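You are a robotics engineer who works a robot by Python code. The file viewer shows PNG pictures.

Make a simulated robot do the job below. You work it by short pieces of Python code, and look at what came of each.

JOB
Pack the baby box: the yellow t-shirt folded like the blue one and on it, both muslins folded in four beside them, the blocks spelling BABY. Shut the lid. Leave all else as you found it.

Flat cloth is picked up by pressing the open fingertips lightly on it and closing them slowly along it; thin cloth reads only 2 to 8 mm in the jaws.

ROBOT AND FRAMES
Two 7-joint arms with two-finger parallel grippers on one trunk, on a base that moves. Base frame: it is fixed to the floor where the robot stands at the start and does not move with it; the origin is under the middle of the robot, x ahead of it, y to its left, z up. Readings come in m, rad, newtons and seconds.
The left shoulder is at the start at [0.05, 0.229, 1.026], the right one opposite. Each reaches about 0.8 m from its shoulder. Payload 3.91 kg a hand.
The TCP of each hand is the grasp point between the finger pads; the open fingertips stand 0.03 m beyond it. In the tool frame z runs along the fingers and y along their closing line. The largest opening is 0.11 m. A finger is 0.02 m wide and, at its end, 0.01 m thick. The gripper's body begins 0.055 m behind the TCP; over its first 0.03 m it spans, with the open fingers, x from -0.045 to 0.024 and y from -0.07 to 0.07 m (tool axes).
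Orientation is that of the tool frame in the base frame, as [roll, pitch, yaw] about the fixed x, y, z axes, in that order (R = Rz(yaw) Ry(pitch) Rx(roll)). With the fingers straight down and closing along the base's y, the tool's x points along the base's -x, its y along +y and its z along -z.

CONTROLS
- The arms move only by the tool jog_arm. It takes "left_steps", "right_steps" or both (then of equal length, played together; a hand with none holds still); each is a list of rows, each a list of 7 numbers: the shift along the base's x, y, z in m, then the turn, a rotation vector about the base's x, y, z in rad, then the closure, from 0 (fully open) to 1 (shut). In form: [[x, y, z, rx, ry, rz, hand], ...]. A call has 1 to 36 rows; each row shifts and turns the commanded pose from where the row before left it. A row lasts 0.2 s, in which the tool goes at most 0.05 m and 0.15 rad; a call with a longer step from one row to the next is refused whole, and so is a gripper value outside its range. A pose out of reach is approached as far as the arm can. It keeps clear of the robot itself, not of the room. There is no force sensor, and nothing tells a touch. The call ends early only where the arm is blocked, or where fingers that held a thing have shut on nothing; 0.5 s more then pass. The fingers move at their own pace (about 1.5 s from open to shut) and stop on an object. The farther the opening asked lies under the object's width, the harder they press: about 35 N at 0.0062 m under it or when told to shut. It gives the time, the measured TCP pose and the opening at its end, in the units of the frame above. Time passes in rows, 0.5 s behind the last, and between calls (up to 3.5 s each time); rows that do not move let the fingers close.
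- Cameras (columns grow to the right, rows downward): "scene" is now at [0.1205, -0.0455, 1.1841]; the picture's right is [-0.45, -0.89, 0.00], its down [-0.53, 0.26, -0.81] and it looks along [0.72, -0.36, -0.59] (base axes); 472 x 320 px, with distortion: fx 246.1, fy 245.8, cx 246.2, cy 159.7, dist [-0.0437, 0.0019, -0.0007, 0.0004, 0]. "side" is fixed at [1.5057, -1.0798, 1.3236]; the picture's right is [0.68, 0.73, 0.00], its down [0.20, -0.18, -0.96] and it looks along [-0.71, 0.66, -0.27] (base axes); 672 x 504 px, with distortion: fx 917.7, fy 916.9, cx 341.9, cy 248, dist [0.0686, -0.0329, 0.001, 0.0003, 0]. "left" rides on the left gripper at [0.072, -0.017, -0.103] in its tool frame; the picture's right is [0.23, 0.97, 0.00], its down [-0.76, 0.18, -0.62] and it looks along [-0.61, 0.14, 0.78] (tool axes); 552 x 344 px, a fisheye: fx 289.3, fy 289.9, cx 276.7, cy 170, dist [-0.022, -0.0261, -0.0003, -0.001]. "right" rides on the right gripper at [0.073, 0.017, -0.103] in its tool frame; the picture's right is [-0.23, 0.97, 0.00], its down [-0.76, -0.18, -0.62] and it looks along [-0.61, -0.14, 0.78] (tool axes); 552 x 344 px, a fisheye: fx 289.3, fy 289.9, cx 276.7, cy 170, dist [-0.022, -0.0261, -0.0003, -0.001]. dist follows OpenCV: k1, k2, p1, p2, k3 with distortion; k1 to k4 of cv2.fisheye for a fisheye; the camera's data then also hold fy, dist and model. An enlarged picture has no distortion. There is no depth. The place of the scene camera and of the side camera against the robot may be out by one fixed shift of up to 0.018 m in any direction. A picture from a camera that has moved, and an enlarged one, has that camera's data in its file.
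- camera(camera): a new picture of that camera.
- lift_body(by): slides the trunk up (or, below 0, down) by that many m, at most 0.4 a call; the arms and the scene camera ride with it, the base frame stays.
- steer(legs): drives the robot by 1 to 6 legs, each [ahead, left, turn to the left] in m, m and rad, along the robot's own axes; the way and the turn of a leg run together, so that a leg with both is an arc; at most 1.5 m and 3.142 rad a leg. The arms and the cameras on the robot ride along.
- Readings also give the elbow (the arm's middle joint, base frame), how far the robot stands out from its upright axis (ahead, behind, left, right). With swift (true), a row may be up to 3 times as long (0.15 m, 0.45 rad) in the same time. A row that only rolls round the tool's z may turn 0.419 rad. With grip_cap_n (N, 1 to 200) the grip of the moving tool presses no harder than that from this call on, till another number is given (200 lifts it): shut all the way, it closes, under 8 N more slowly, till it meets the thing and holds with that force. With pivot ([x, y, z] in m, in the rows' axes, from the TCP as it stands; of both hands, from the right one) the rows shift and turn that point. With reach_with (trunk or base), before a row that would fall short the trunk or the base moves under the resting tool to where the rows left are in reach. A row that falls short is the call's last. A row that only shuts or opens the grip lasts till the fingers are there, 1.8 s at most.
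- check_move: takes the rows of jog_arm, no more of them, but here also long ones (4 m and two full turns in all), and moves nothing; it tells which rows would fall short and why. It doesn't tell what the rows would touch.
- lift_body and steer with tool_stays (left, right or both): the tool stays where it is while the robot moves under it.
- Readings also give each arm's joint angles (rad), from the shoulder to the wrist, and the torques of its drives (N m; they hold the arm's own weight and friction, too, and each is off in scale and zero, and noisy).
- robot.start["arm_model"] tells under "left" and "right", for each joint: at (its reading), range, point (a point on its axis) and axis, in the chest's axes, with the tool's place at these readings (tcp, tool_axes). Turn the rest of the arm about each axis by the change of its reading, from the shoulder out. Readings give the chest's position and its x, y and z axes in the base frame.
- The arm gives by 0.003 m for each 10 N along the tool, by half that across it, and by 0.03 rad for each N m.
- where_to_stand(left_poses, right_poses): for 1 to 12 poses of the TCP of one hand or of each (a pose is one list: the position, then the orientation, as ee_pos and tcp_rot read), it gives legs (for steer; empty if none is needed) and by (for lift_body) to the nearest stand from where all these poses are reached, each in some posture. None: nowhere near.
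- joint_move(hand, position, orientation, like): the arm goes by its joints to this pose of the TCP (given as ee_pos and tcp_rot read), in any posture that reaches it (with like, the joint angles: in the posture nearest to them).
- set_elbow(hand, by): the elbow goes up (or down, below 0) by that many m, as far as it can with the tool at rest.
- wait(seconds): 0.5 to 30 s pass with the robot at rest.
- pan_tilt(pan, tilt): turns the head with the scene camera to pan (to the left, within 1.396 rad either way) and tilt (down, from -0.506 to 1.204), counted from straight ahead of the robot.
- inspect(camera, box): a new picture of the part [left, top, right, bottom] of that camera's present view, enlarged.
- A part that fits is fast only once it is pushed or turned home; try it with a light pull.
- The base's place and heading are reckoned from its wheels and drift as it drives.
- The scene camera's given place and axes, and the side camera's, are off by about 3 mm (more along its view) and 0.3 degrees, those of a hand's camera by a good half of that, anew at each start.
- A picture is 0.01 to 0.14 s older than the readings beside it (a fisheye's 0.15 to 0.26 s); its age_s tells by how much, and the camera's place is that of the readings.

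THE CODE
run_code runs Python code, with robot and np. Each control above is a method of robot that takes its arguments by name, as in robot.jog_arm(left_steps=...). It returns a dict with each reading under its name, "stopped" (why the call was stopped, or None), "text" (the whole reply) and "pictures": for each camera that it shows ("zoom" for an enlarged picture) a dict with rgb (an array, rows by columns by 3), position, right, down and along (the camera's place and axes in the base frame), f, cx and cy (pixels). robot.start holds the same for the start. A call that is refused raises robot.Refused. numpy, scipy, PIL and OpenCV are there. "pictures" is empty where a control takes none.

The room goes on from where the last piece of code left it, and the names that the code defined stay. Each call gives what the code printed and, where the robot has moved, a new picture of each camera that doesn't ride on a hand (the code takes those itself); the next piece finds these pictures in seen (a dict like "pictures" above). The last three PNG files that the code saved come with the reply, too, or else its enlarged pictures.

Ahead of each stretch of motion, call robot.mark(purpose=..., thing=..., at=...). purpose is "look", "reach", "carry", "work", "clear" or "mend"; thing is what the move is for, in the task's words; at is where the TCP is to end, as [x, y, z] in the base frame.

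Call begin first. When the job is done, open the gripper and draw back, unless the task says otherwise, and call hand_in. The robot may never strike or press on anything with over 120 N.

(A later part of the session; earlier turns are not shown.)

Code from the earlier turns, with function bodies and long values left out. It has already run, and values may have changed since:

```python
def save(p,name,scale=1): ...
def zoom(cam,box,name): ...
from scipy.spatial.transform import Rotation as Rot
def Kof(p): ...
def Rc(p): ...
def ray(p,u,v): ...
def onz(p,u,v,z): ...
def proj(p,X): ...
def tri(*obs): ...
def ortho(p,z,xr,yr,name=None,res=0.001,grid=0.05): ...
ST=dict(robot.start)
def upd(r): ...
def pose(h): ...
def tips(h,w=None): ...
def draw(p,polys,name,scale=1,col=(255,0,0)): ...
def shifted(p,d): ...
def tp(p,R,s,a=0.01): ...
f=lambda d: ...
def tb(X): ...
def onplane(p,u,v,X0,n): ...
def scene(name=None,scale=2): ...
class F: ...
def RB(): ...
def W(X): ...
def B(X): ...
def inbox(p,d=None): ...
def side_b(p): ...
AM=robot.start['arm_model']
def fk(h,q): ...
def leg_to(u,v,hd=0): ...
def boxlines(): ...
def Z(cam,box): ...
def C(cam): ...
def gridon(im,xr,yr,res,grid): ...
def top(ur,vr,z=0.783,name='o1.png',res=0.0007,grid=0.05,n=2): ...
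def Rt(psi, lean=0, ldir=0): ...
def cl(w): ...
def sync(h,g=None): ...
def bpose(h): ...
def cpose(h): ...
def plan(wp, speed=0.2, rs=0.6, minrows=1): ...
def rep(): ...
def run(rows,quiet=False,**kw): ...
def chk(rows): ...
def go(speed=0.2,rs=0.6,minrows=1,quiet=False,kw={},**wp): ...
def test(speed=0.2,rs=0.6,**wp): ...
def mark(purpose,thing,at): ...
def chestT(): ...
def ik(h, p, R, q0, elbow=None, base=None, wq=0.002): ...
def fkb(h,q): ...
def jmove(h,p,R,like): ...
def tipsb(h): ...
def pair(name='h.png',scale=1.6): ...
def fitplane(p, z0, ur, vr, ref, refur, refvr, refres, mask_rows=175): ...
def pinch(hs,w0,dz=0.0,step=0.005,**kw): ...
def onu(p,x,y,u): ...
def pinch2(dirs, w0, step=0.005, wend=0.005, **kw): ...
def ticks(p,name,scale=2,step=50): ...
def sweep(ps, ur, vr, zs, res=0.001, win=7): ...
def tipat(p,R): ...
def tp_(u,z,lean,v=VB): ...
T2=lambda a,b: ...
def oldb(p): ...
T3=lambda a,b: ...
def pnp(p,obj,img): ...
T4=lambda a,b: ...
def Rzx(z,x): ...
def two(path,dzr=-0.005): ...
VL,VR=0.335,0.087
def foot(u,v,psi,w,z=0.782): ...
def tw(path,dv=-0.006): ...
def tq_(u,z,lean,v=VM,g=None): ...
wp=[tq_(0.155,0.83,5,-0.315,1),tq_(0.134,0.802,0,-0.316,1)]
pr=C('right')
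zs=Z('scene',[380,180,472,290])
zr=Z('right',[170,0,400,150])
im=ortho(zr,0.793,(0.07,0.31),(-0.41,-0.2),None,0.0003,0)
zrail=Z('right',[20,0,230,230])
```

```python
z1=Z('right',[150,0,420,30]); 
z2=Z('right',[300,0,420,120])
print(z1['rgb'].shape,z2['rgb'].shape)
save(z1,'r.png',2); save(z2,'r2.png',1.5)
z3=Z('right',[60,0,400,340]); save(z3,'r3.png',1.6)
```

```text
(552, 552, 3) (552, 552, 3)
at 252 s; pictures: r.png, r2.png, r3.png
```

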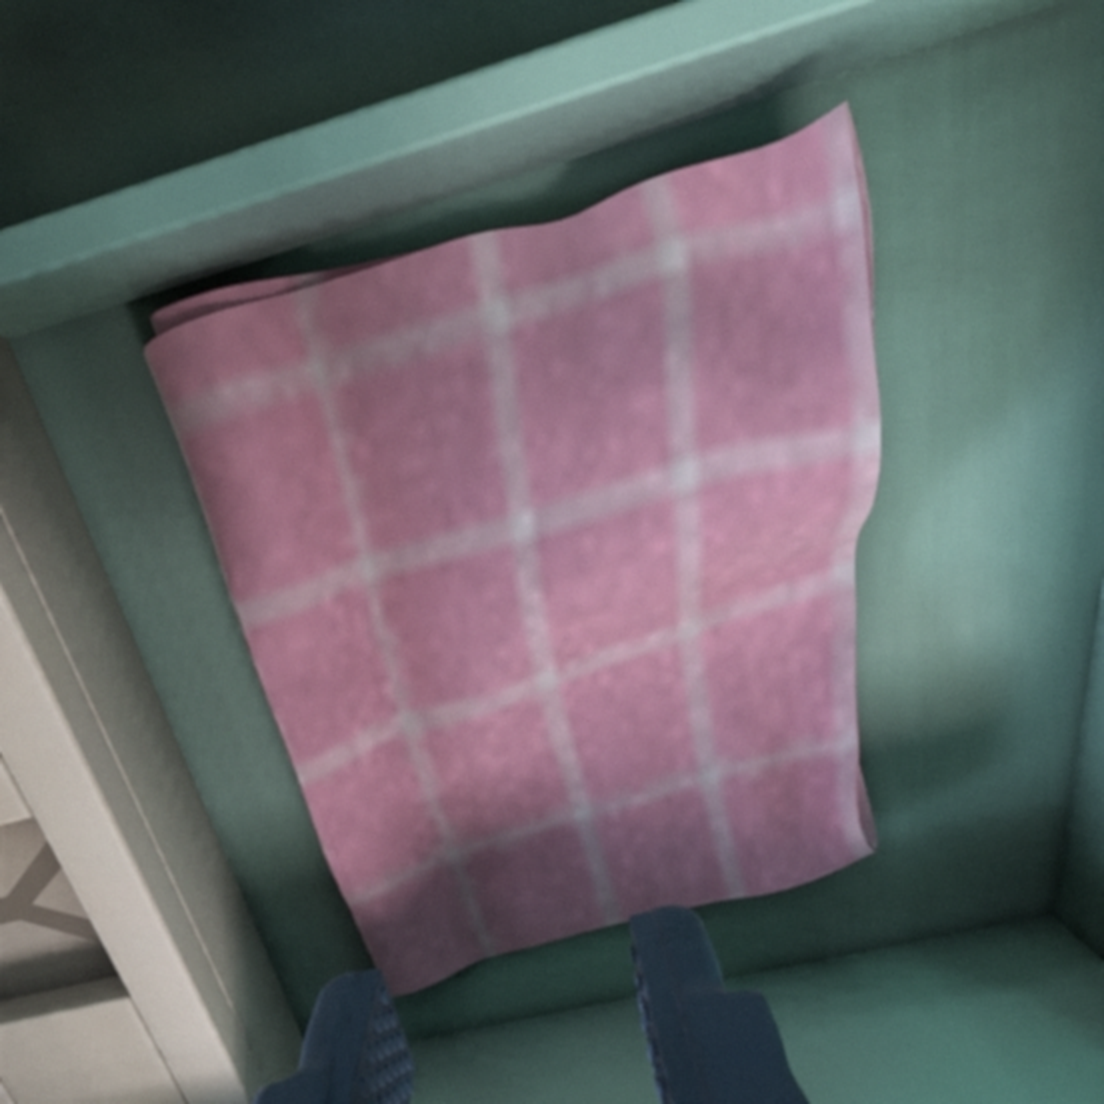

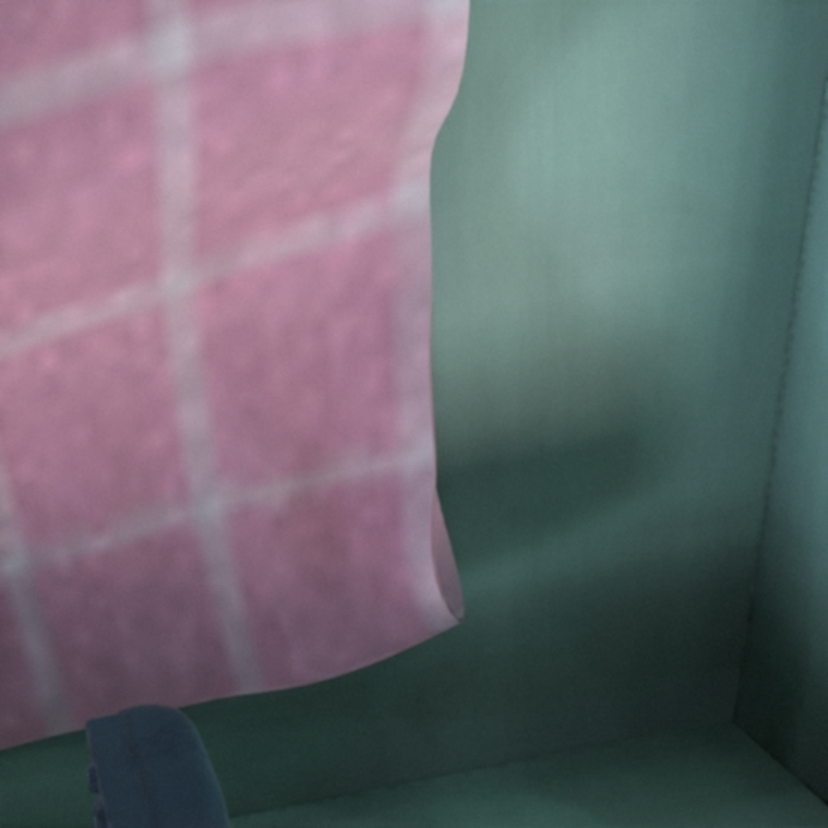

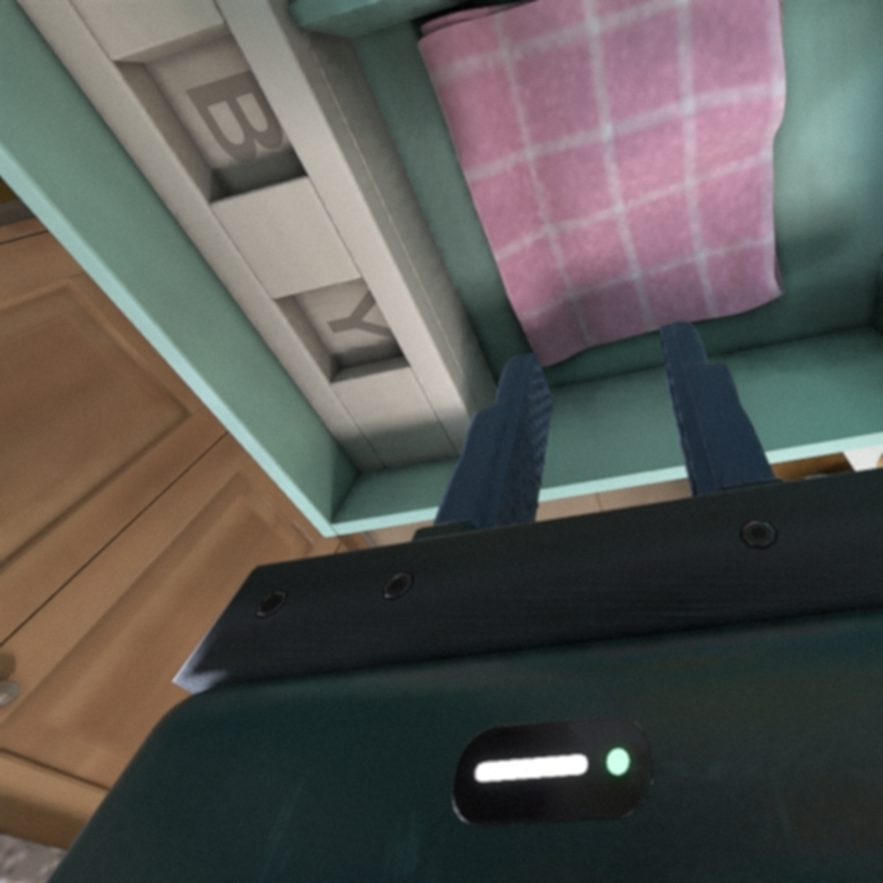

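```python
mark('work','pat pink muslin flat',(0.215,-0.295,0.82))
Rq=Rt(120)
go(right=[(np.array([0.14,-0.32,0.85]),Rt(100),1.),(np.array([0.135,-0.315,0.83]),Rt(100),1.),(np.array([0.135,-0.315,0.818]),Rt(100),1.)],speed=[0.12,0.08,0.04])
wp=[(np.array([0.15,-0.31,0.85]),Rt(120),1.),(np.array([0.205,-0.297,0.855]),Rt(165),1.),(np.array([0.215,-0.295,0.832]),Rt(172),1.),(np.array([0.215,-0.295,0.818]),Rt(172),1.)]
print(test(right=wp))
go(right=wp,speed=[0.1,0.12,0.08,0.04])
save(C('right'),'r.png',1.8);  zs=Z('scene',[380,180,472,290]); save(zs,'s.png',2.2)
```

```text
left at [0.2687 0.4224 0.9712] err mm [-1.3  2.4  1.2] rot 0.004 w 0.0496 elbow [0.029 0.584 1.24 ] q [ 1.75  0.79 -1.98  1.5   1.72 -1.3  -2.47] tq [11.19, -1.42, 6.47, -2.74, -0.25, 0.16, -0.22]
right at [ 0.1356 -0.3137  0.8214] err mm [0.6 1.3 3.4] rot 0.005 w 0.0 elbow [-0.118 -0.378  1.158] q [ 1.01  1.33 -1.54  1.61  1.4  -1.07  1.72] tq [6.63, 5.74, 4.02, 1.6, -0.05, 0.24, 0.09]
11 rows: every row is in reach
every row is in reach
left at [0.2687 0.4223 0.9714] err mm [-1.3  2.3  1.4] rot 0.004 w 0.0496 elbow [0.029 0.584 1.239] q [ 1.75  0.79 -1.98  1.5   1.72 -1.3  -2.48] tq [11.33, -0.99, 6.72, -2.53, -0.13, 0.09, -0.19]
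right at [ 0.2158 -0.294   0.8221] err mm [0.8 1.  4.1] rot 0.004 w 0.0 elbow [-0.053 -0.347  1.134] q [ 1.1   1.09 -1.52  1.33  1.44 -1.16  0.41] tq [9.24, 3.62, 3.66, 1.01, 0.08, 0.24, 0.05]
at 257 s; pictures: scene, side, r.png, s.png
```

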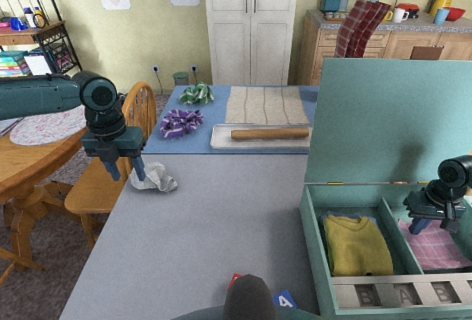

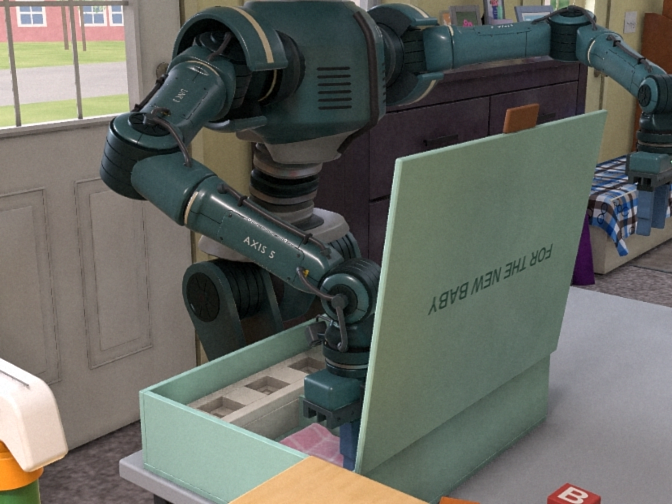

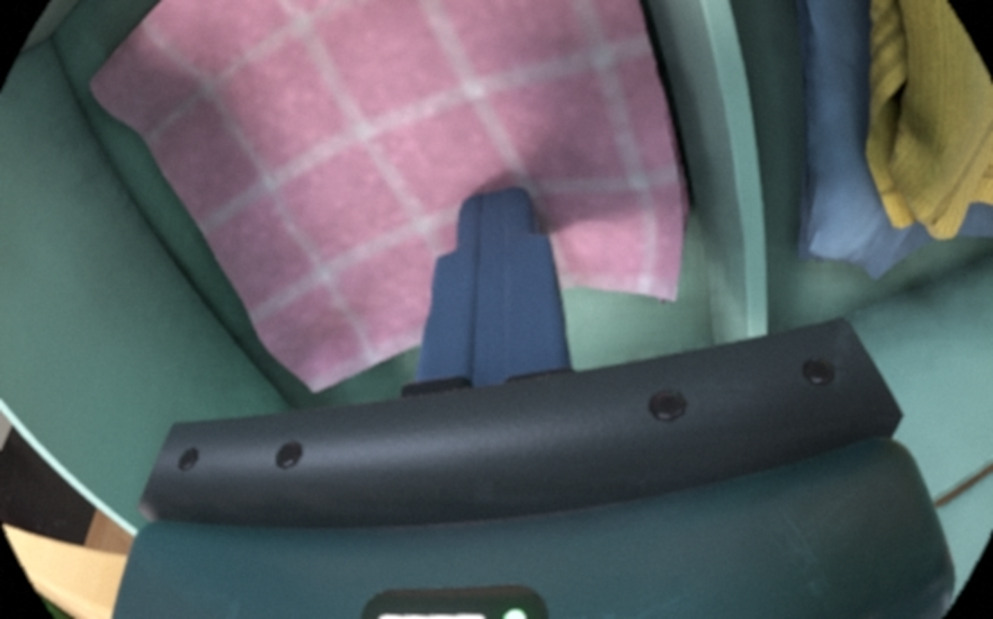

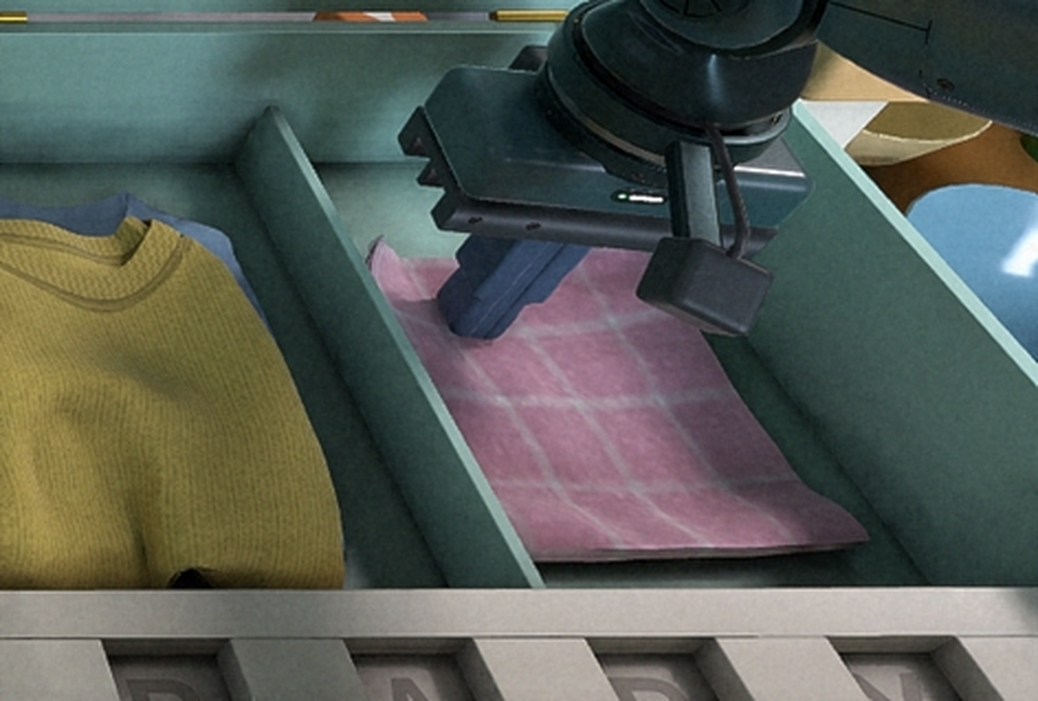

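```python
z1=Z('right',[290,40,420,180]); save(z1,'r.png',1.5)
mark('clear','folded pink muslin',(0.19,-0.25,0.98))
go(right=[(np.array([0.213,-0.295,0.86]),Rt(172),1.),(np.array([0.19,-0.25,0.95]),Rt(175),cl(0.03))],speed=[0.08,0.15])
z2=Z('right',[110,0,330,190]); save(z2,'r2.png',1.8)
zs=Z('scene',[380,180,472,290]); save(zs,'s.png',2.2)
```

```text
left at [0.2691 0.4218 0.9711] err mm [-0.9  1.8  1.1] rot 0.003 w 0.0496 elbow [0.029 0.584 1.239] q [ 1.75  0.79 -1.98  1.5   1.72 -1.3  -2.48] tq [12.11, -1.18, 6.89, -2.05, -0.08, 0.0, -0.14]
right at [ 0.1903 -0.2501  0.9513] err mm [ 0.3 -0.1  1.3] rot 0.002 w 0.0304 elbow [-0.085 -0.37   1.174] q [ 1.27  1.24 -1.4   1.72  1.46 -1.47  0.56] tq [10.35, 2.54, 5.53, 1.36, 0.14, -0.1, 0.07]
at 258 s; pictures: scene, side, r.png, r2.png, s.png
```

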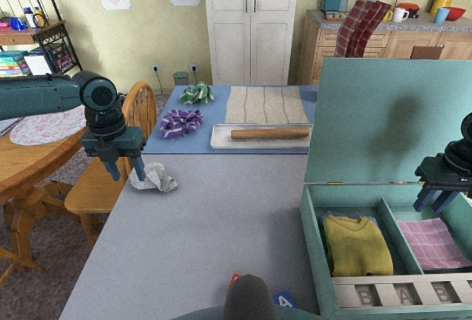

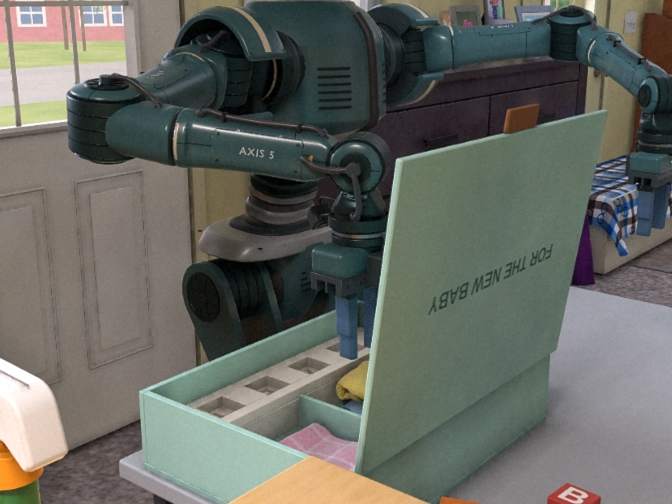

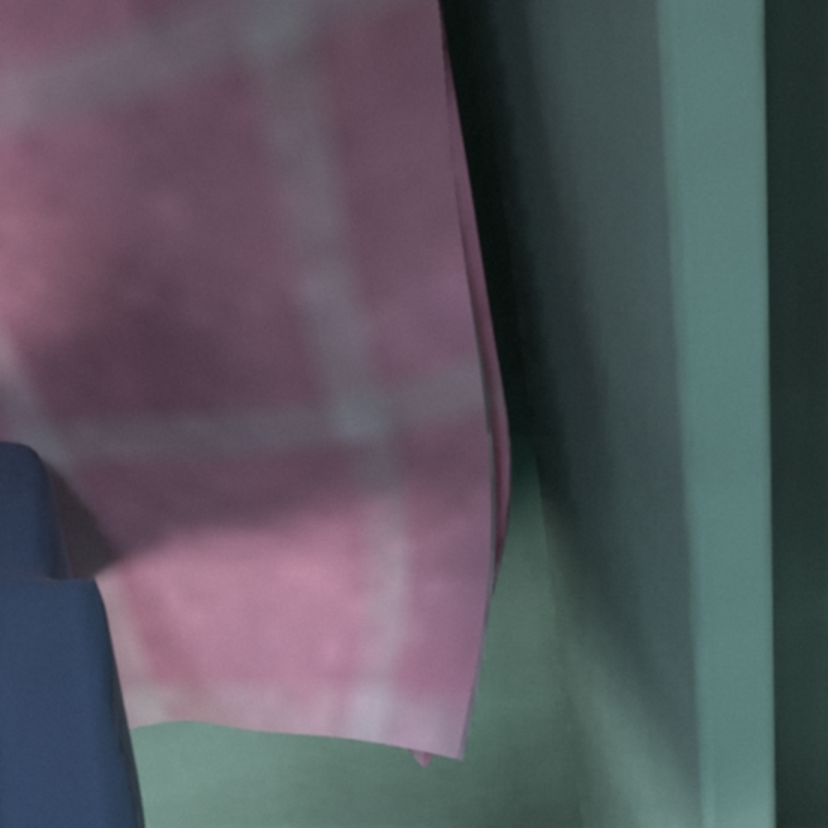

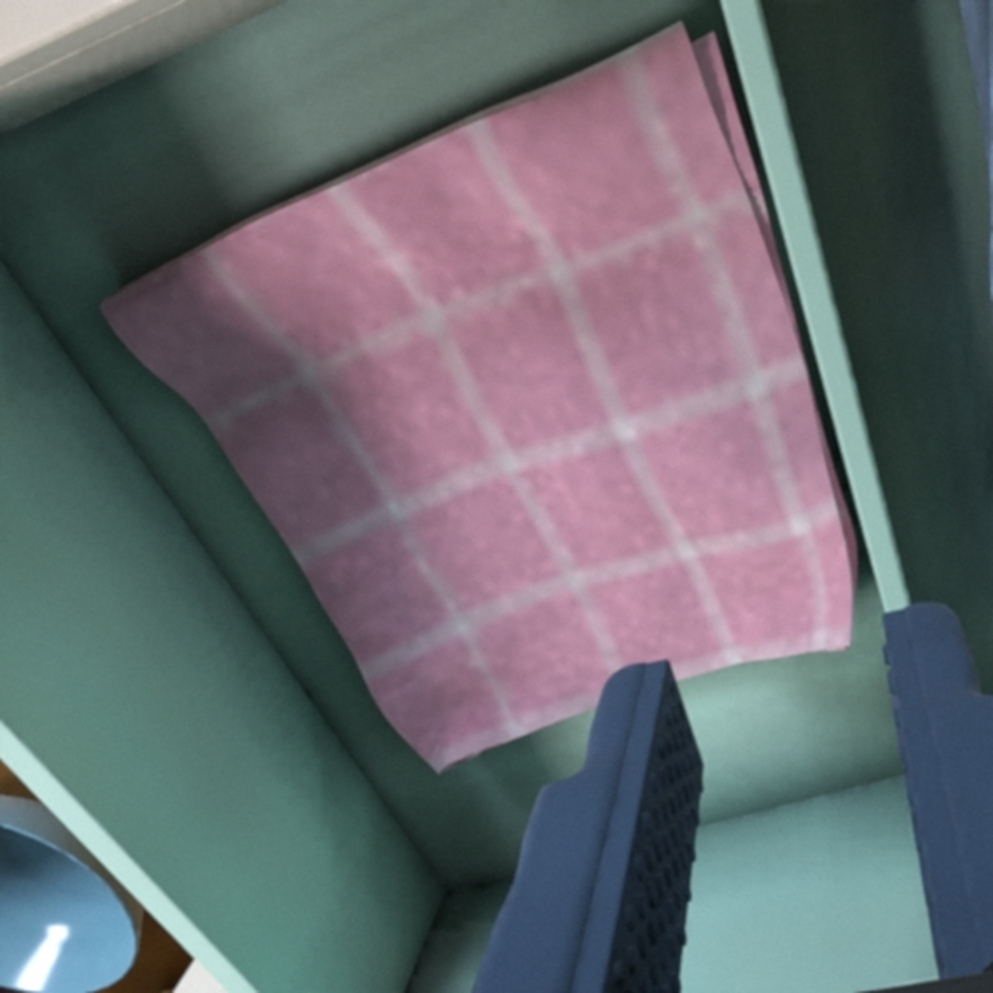

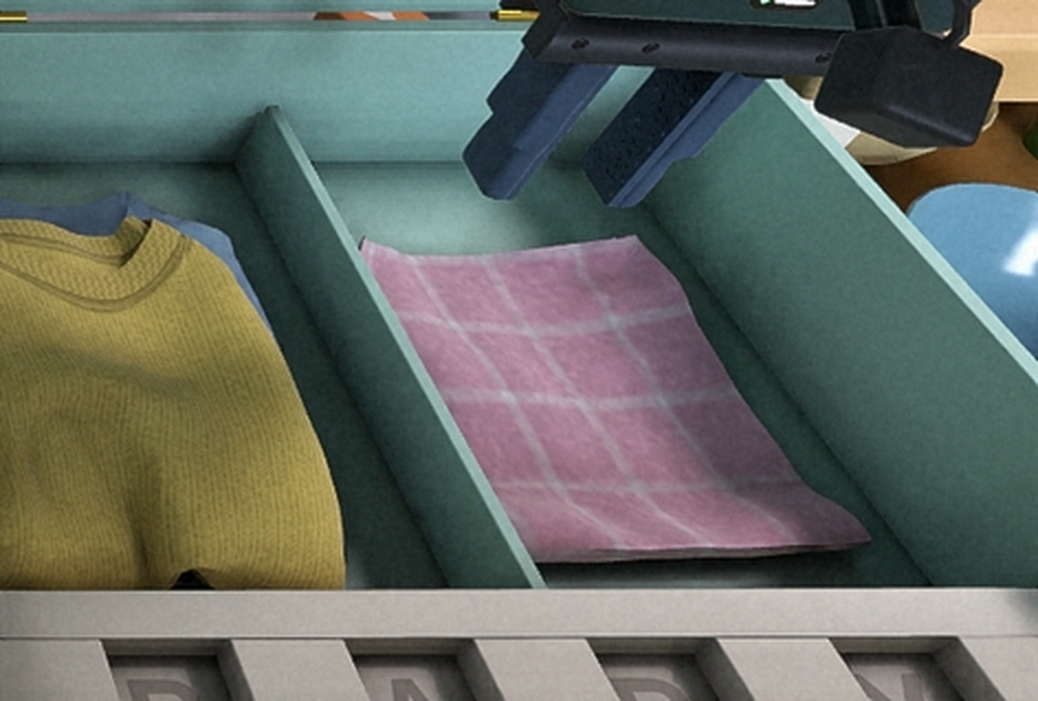

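```python
z2=Z('right',[300,0,552,250]); save(z2,'r2.png',1.8)
zs=Z('scene',[305,195,405,285]); save(zs,'s.png',2.0)
save(C('left'),'l.png',1.8)
print(ST['chest'] if 'chest' in ST else [k for k in ST])
```

```text
['stopped', 'text', 'time_s', 'left_ee_pos', 'left_tcp_rot', 'left_gripper_width', 'left_joint angles', 'left_joint torques', 'left_elbow', 'right_ee_pos', 'right_tcp_rot', 'right_gripper_width', 'right_joint angles', 'right_joint torques', 'right_elbow', 'trunk travel left (down, up)', 'robot x, y, heading', 'stands out', 'chest position', 'chest axes', 'head pan, tilt', 'pictures', 'arm_model', "left joints allow a turn about the tool's z of", "right joints allow a turn about the tool's z of"]
at 258 s; pictures: r2.png, s.png, l.png
```

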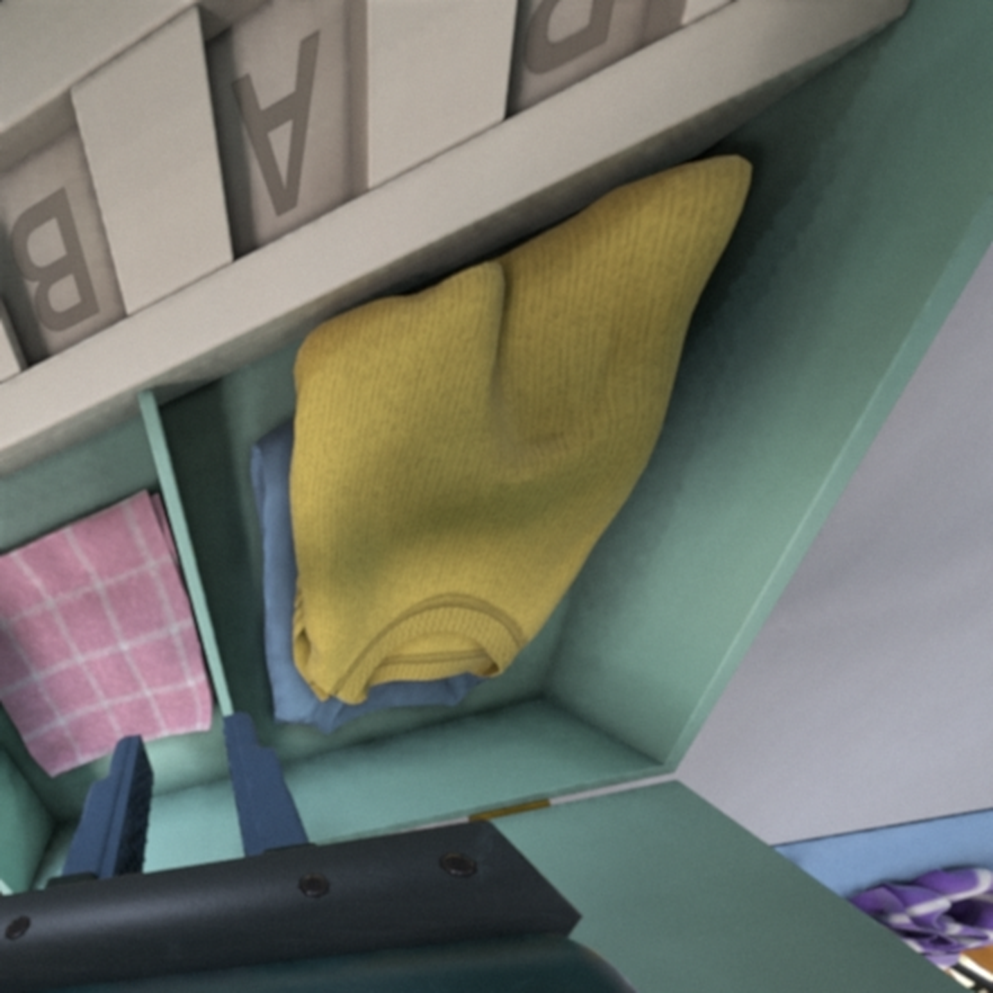

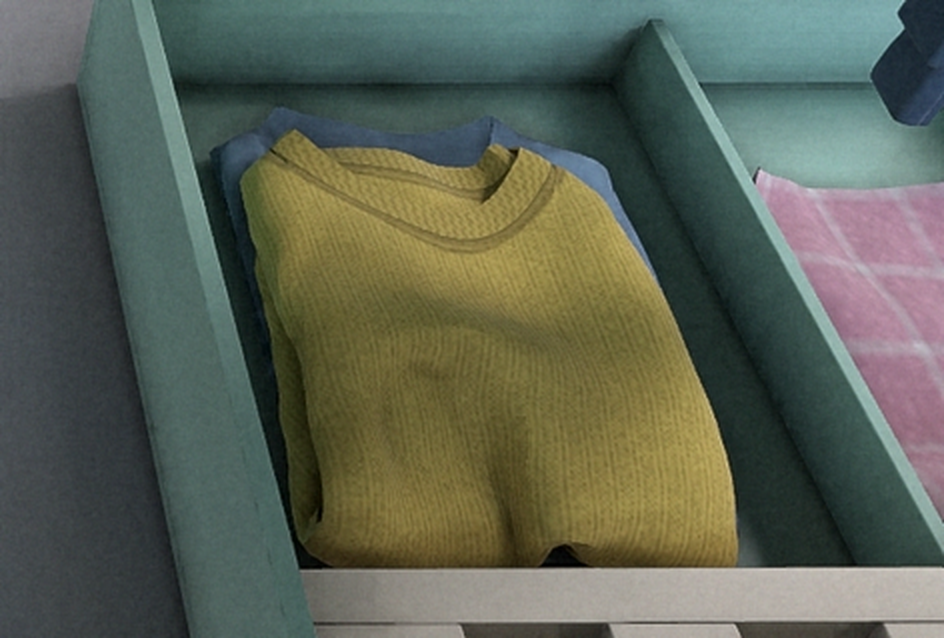

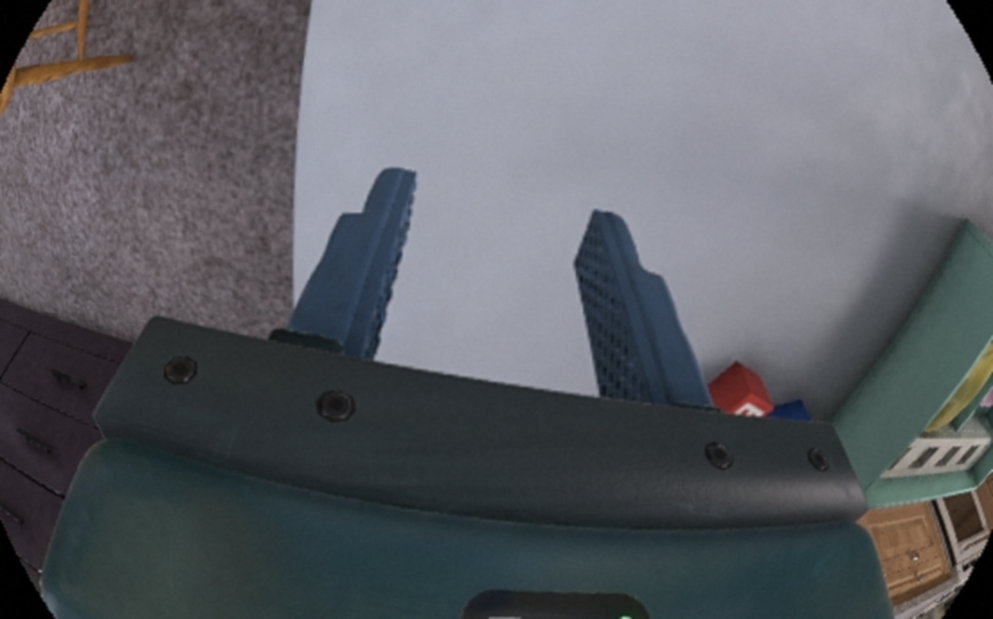

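```python
print(tri((zs,465/2,250/2),(z2,445/1.8,597/1.8)), tri((zs,292/2,130/2),(z2,503/1.8,672/1.8)),tri((zs,420/2,365/2),(z2,540/1.8,445/1.8)))
mark('work','pat yellow t-shirt flat',(0.165,-0.11,0.855))
g=cl(0.035)
go(right=[(np.array([0.17,-0.14,0.93]),Rt(180),g),(np.array([0.165,-0.11,0.89]),Rt(180),g),(np.array([0.165,-0.11,0.856]),Rt(180),g)],speed=[0.15,0.12,0.05])
save(C('right'),'r.png',1.8); save(Z('side',[290,330,400,430]),'sd.png',1.3)
```

```text
(array([ 0.1935, -0.1125,  0.8374]), [0.0004, 0.0004]) (array([ 0.2517, -0.0695,  0.8266]), [0.0001, 0.0001]) (array([ 0.1465, -0.0818,  0.8407]), [0.0013, 0.0013])
left at [0.2692 0.4219 0.971 ] err mm [-0.8  1.9  1. ] rot 0.003 w 0.0496 elbow [0.029 0.584 1.239] q [ 1.75  0.79 -1.98  1.5   1.72 -1.3  -2.48] tq [11.46, -0.9, 6.42, -2.17, -0.17, -0.01, -0.18]
right at [ 0.1655 -0.1092  0.8576] err mm [0.5 0.8 1.6] rot 0.005 w 0.0334 elbow [-0.027 -0.328  1.125] q [ 1.13  0.98 -1.53  1.86  1.23 -1.33  0.92] tq [10.42, 2.72, 4.82, 2.66, 0.02, -0.1, 0.09]
at 261 s; pictures: scene, side, r.png, sd.png
```

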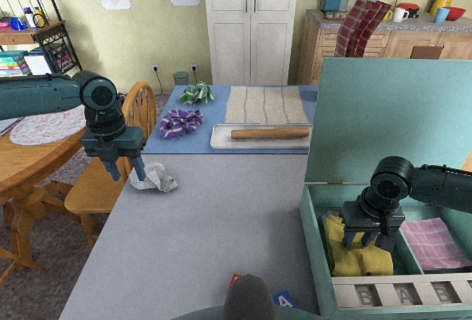

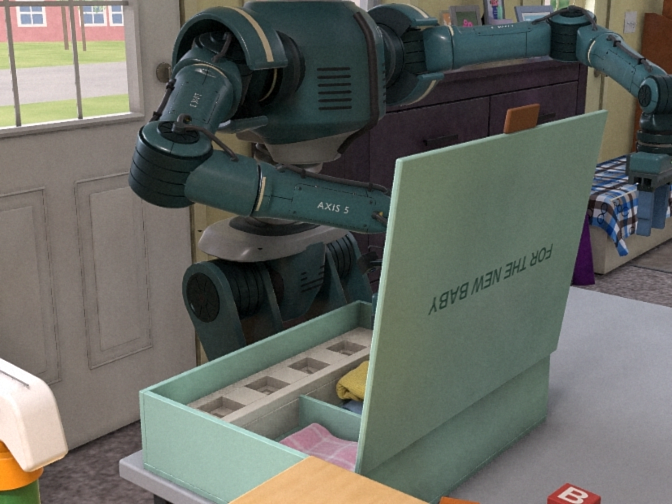

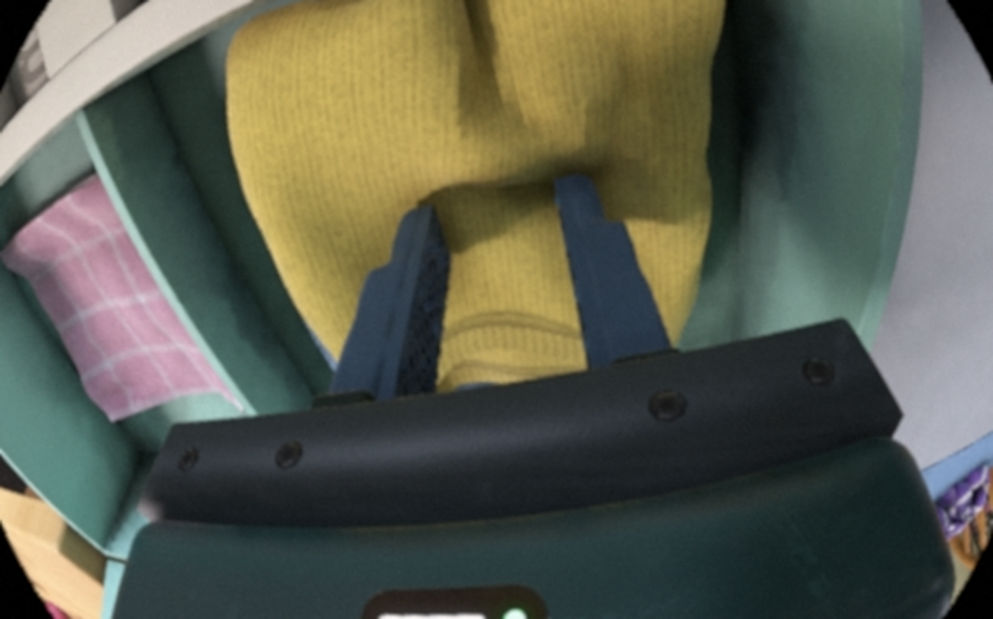

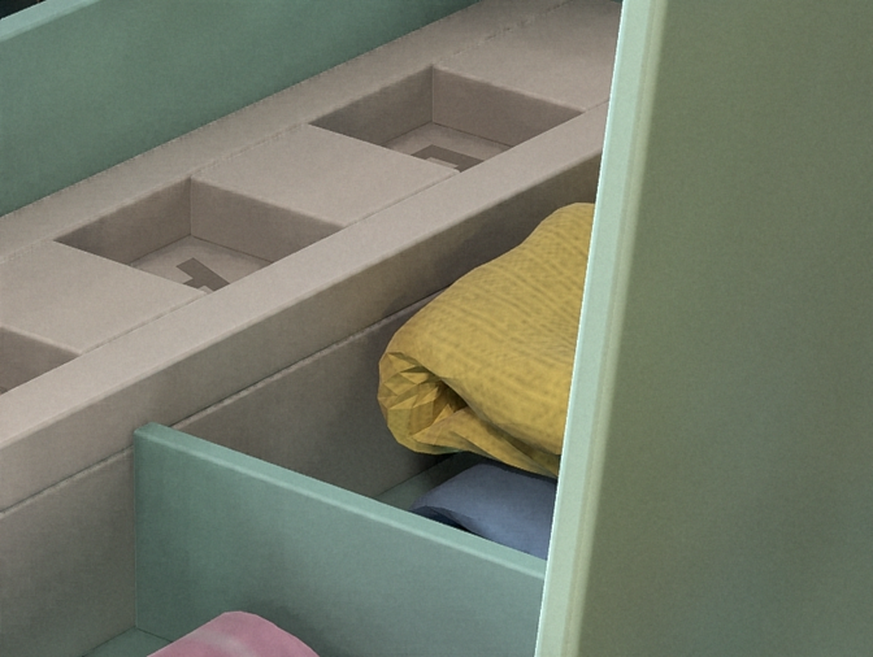

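```python
zs=Z('scene',[120,150,190,200]); save(zs,'s.png',2.2)
print(proj(C('side'),[[0.385,0.448,0.839],[0.45,0.45,0.8]]))
zl=Z('left',[130,0,420,60]); save(zl,'l.png',1.5)
top((0.3,0.56),(0.32,0.58),z=0.81,res=0.0004,n=1)
```

```text
[[722.0986764  304.12638472]
 [763.5941726  336.21341722]]
at 261 s; pictures: s.png, l.png, o1.png
```

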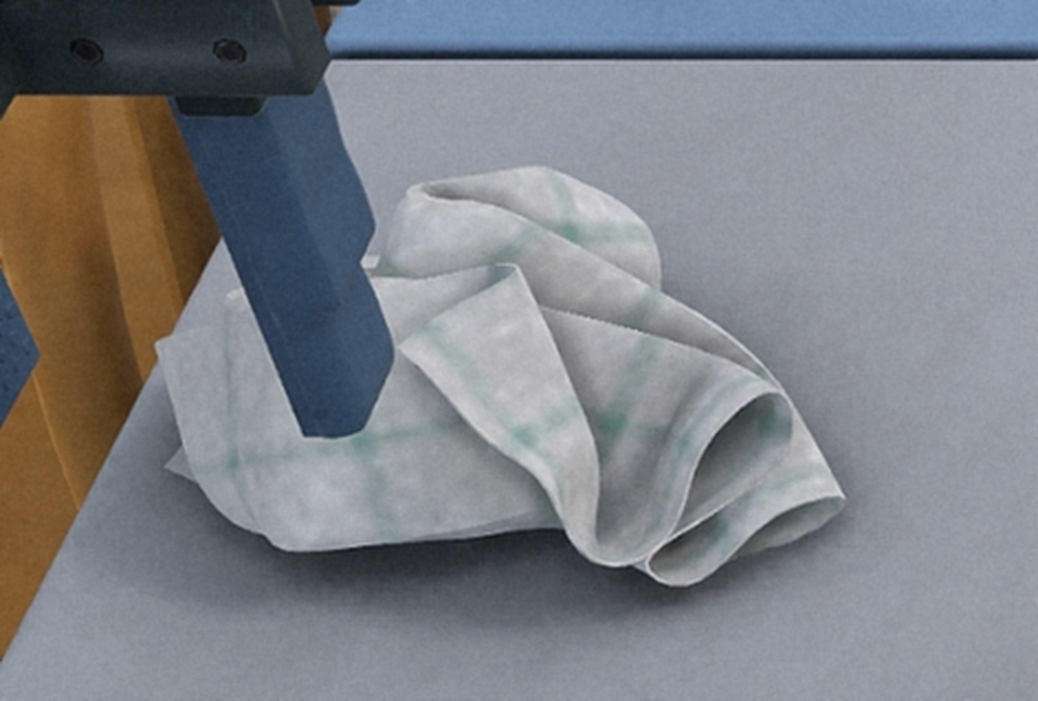

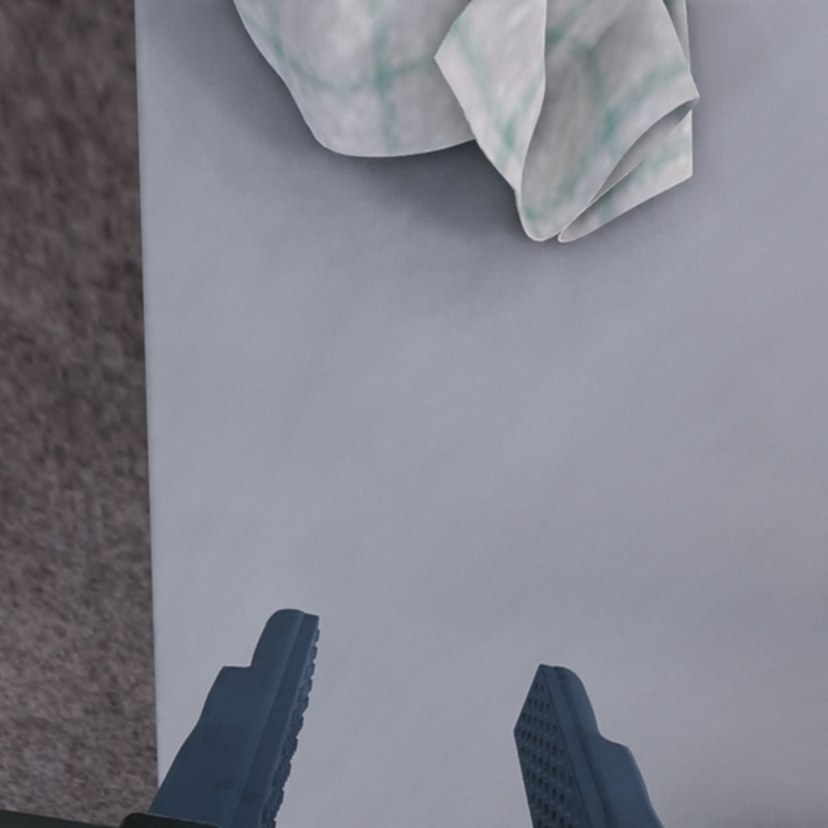

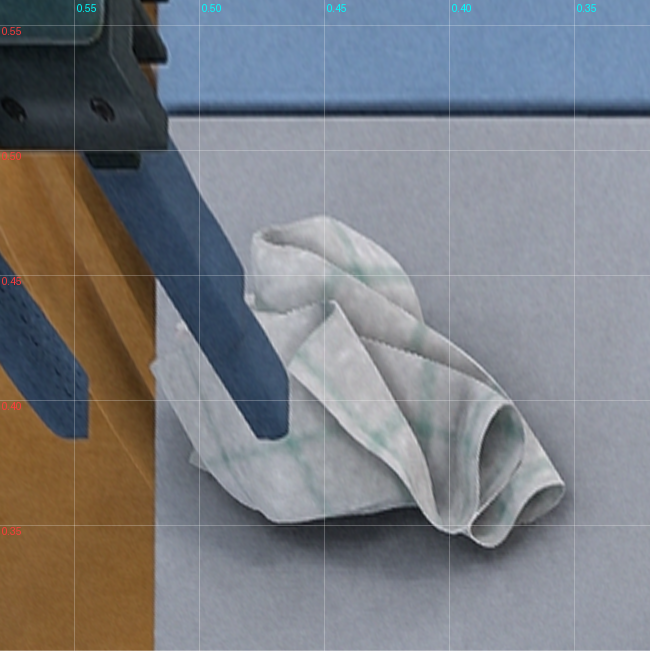

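```python
zl2=Z('left',[215,0,345,10]); save(zl2,'l.png',1.6)
k=1/2.2; m=1/1.5
print('corner',tri((zs,398*k,347*k),(zl,435*m,58*m)))
print('cross',tri((zs,520*k,436*k),(zl,508*m,132*m)))
print('bottom',tri((zs,615*k,567*k),(zl,540*m,241*m)))
print('edge kink',tri((zs,540*k,480*k),(zl,515*m,190*m)))
print(VL,VR)
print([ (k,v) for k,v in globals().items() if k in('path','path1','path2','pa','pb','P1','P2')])
import types
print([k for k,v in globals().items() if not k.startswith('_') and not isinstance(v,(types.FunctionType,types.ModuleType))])
```

```text
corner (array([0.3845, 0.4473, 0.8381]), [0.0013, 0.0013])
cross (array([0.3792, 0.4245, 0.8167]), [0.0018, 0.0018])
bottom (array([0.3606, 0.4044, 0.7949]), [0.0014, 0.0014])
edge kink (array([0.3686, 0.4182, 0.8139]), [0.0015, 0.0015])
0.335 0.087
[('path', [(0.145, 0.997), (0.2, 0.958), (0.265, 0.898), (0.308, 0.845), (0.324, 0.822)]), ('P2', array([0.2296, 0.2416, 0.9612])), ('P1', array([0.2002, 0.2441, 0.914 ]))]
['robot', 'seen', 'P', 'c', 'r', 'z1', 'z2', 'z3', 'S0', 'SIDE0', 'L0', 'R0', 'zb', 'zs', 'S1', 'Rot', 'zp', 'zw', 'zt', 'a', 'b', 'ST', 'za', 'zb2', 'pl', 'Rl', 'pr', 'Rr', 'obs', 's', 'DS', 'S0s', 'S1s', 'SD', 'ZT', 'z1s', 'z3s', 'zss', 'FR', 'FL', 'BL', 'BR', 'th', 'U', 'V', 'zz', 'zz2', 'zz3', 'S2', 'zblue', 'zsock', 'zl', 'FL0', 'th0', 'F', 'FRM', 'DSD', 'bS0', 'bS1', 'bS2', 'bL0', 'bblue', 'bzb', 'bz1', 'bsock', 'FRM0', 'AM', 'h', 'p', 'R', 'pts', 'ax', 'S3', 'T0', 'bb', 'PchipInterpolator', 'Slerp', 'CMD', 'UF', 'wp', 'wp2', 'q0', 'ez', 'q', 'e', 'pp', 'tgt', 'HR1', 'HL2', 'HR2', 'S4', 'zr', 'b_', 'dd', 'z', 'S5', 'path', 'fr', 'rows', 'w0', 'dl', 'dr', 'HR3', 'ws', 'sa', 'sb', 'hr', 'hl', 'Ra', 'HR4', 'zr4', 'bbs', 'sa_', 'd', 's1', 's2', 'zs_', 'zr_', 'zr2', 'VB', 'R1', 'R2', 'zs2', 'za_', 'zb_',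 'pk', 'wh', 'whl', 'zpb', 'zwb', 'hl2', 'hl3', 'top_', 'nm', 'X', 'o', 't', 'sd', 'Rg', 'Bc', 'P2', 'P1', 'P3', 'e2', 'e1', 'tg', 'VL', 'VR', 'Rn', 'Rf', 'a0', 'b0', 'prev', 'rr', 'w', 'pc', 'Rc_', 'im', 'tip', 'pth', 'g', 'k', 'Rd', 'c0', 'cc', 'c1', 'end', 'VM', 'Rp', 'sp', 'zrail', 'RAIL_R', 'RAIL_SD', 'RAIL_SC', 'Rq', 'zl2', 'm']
at 261 s; pictures: l.png
```

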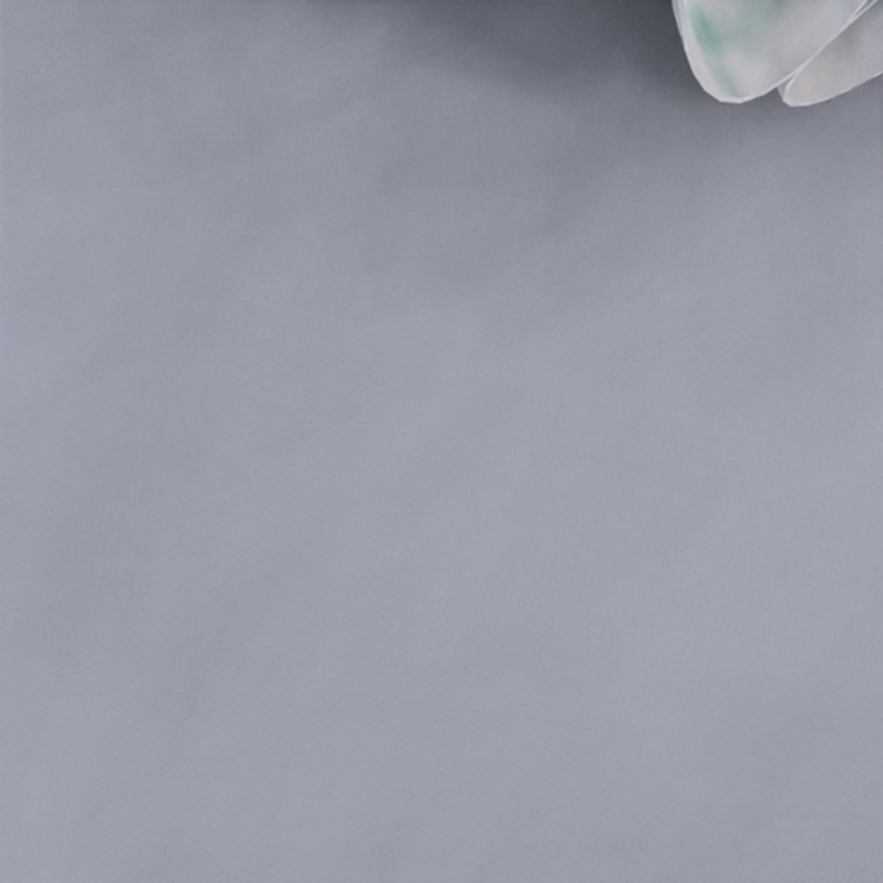

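```python
Cc=np.array([0.3845,0.4473,0.8381]); n=np.array([-0.45,-0.41,0.79])
zg=np.array([0.33,-0.58,-0.745]); zg/=np.linalg.norm(zg); yg=n-(n@zg)*zg; yg/=np.linalg.norm(yg); Rg=np.c_[np.cross(yg,zg),yg,zg]; print(Rg.round(2))
tipg=Cc+0.014*np.array([0.25,-0.91,-0.325])+0.004*zg
pre=tipat(tipg-0.06*zg,Rg)
L=[(np.array([0.29,0.44,0.96]),Rt(0,15,130),cl(0.04)),(np.array([0.32,0.48,0.94]),Rt(0,30,125),cl(0.035)),(pre,Rg,cl(0.03))]
Rw=Rt(260,40,265)
Rr_=[(np.array([0.165,-0.105,0.93]),Rt(185),cl(0.035)),(np.array([0.17,-0.02,0.98]),Rt(220,18,265),cl(0.04)),(np.array([0.18,0.07,1.0]),Rw,cl(0.04))]
print(test(left=L+[(tipat(tipg,Rg),Rg,cl(0.03))],right=Rr_+[Rr_[-1]]))
print(ST['chest position'],ST['trunk travel left (down, up)'])
```

```text
[[ 0.88 -0.33  0.33]
 [-0.09 -0.81 -0.58]
 [ 0.46  0.48 -0.74]]
16 rows: left hand would fall short: row 9, 10, 11, 12, 13, 14, 15 (row 9: joint 7 at its end (1 is at the shoulder); short by 0.004 m and 0.035 rad; another posture of the arm reaches the last pose; with reach_with the robot looks for a place from which the rows are in reach)
left hand would fall short: row 9, 10, 11, 12, 13, 14, 15 (row 9: joint 7 at its end (1 is at the shoulder); short by 0.004 m and 0.035 rad; another posture of the arm reaches the last pose; with reach_with the robot looks for a place from which the rows are in reach)
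[0.2973, -0.0782, 1.2057] [-0.426, 0.077]
at 261 s; pictures: scene, side
```

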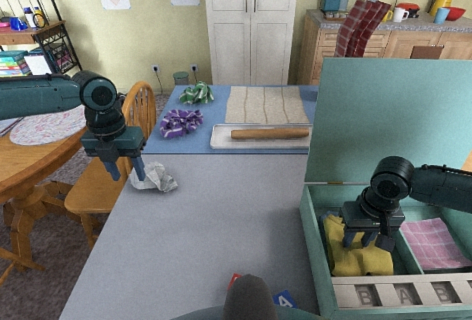

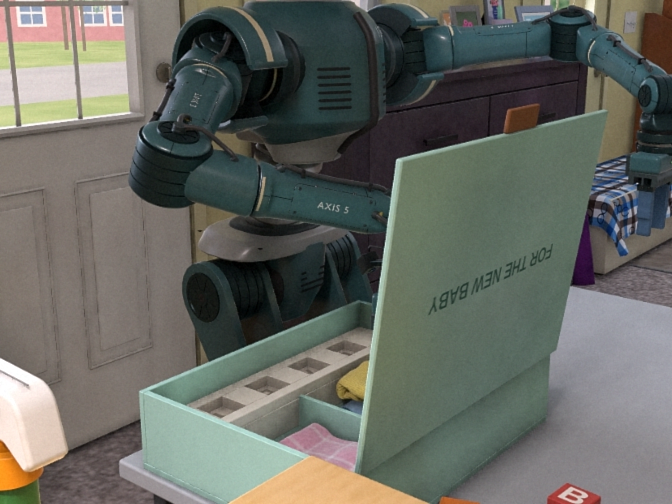

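```python
Rg2=Rg@Rot.from_euler('z',25,degrees=True).as_matrix(); print(Rg2.round(2))
pre=tipat(tipg-0.06*zg,Rg2)
L=[(np.array([0.29,0.44,0.96]),Rt(345,15,130),cl(0.04)),(np.array([0.32,0.48,0.94]),Rt(335,30,125),cl(0.035)),(pre,Rg2,cl(0.03))]
t=test(left=L+[(tipat(tipg,Rg2),Rg2,cl(0.03))],right=Rr_+[Rr_[-1]]); 
if 'every row' in t:
    mark('reach','white muslin: free corner',tipat(tipg,Rg2))
    go(left=L,right=Rr_,speed=0.15)
    hl=C('left'); save(hl,'l.png',1.8)
    zl=Z('left',[170,0,420,220]); save(zl,'l2.png',1.7)
    zs=Z('scene',[120,150,190,200]); save(zs,'s.png',2.2)
```

```text
[[ 0.66 -0.67  0.33]
 [-0.42 -0.7  -0.58]
 [ 0.62  0.24 -0.74]]
17 rows: left hand would fall short: row 6, 7, 8, 9, 10, 11, 12, 13, 14, 15, 16 (row 6: joint 7 at its end (1 is at the shoulder); short by 0.013 m and 0.07 rad; another posture of the arm reaches the last pose; with reach_with the robot looks for a place from which the rows are in reach)
at 261 s; pictures: scene, side
```

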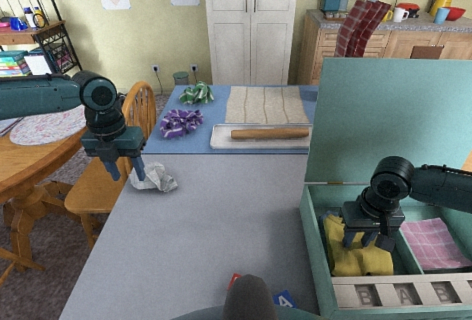

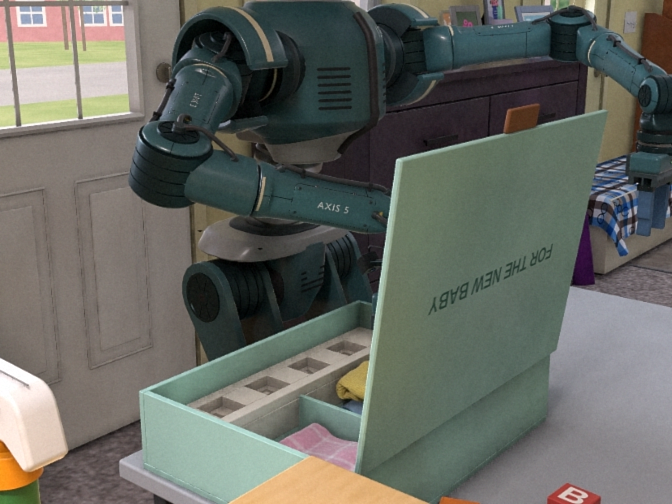

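```python
print(AM['left']['range'])
q0=np.array(ST['left_joint angles'])
for roll in (0,-10,-20,-30):
    Rg2=Rg@Rot.from_euler('z',roll,degrees=True).as_matrix()
    q,e,pts=ik('left',tipat(tipg,Rg2),Rg2,q0); 
    pre=tipat(tipg-0.06*zg,Rg2)
    L=[(np.array([0.29,0.44,0.96]),Rt(10,15,130),cl(0.04)),(np.array([0.32,0.48,0.94]),Rt(15,30,125),cl(0.035)),(pre,Rg2,cl(0.03))]
    print(roll,q.round(2),round(e,4),Rg2[:,1].round(2)); test(left=L+[(tipat(tipg,Rg2),Rg2,cl(0.03))],right=Rr_+[Rr_[-1]])
```

```text
[[-1.15192, 2.96706], [-0.40143, 2.56563], [-2.56563, 2.56563], [0.03491, 2.51327], [-2.86234, 2.86234], [-2.00713, 2.00713], [-3.00197, 3.00197]]
0 [ 1.01  0.83 -1.26  1.26  1.57 -0.77 -2.98] 0.0817 [-0.33 -0.81  0.48]
17 rows: left hand would fall short: row 12, 13, 14, 15, 16 (row 12: joint 7 at its end (1 is at the shoulder); short by 0.005 m and 0.052 rad; another posture of the arm reaches the last pose; with reach_with the robot looks for a place from which the rows are in reach)
-10 [ 0.91  0.77 -1.02  1.15  1.57 -0.92 -2.98] 0.0611 [-0.17 -0.81  0.56]
17 rows: left hand would fall short: row 13, 14, 15, 16, 17 (row 13: joint 7 at its end (1 is at the shoulder); short by 0.007 m and 0.052 rad; another posture of the arm reaches the last pose; with reach_with the robot looks for a place from which the rows are in reach)
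-20 [ 0.87  0.69 -0.86  1.02  1.57 -1.02 -2.98] 0.0389 [-0.01 -0.79  0.61]
17 rows: left hand would fall short: row 14, 15, 16, 17 (row 14: joint 7 at its end (1 is at the shoulder); short by 0.009 m and 0.035 rad; another posture of the arm reaches the last pose; with reach_with the robot looks for a place from which the rows are in reach)
-30 [ 0.87  0.62 -0.75  0.86  1.58 -1.1  -2.98] 0.0167 [ 0.16 -0.74  0.65]
17 rows: left hand would fall short: row 16, 17 (row 16: joint 7 at its end (1 is at the shoulder); short by 0.016 m and 0.017 rad; another posture of the arm reaches the last pose; with reach_with the robot looks for a place from which the rows are in reach)
at 261 s; pictures: scene, side
```

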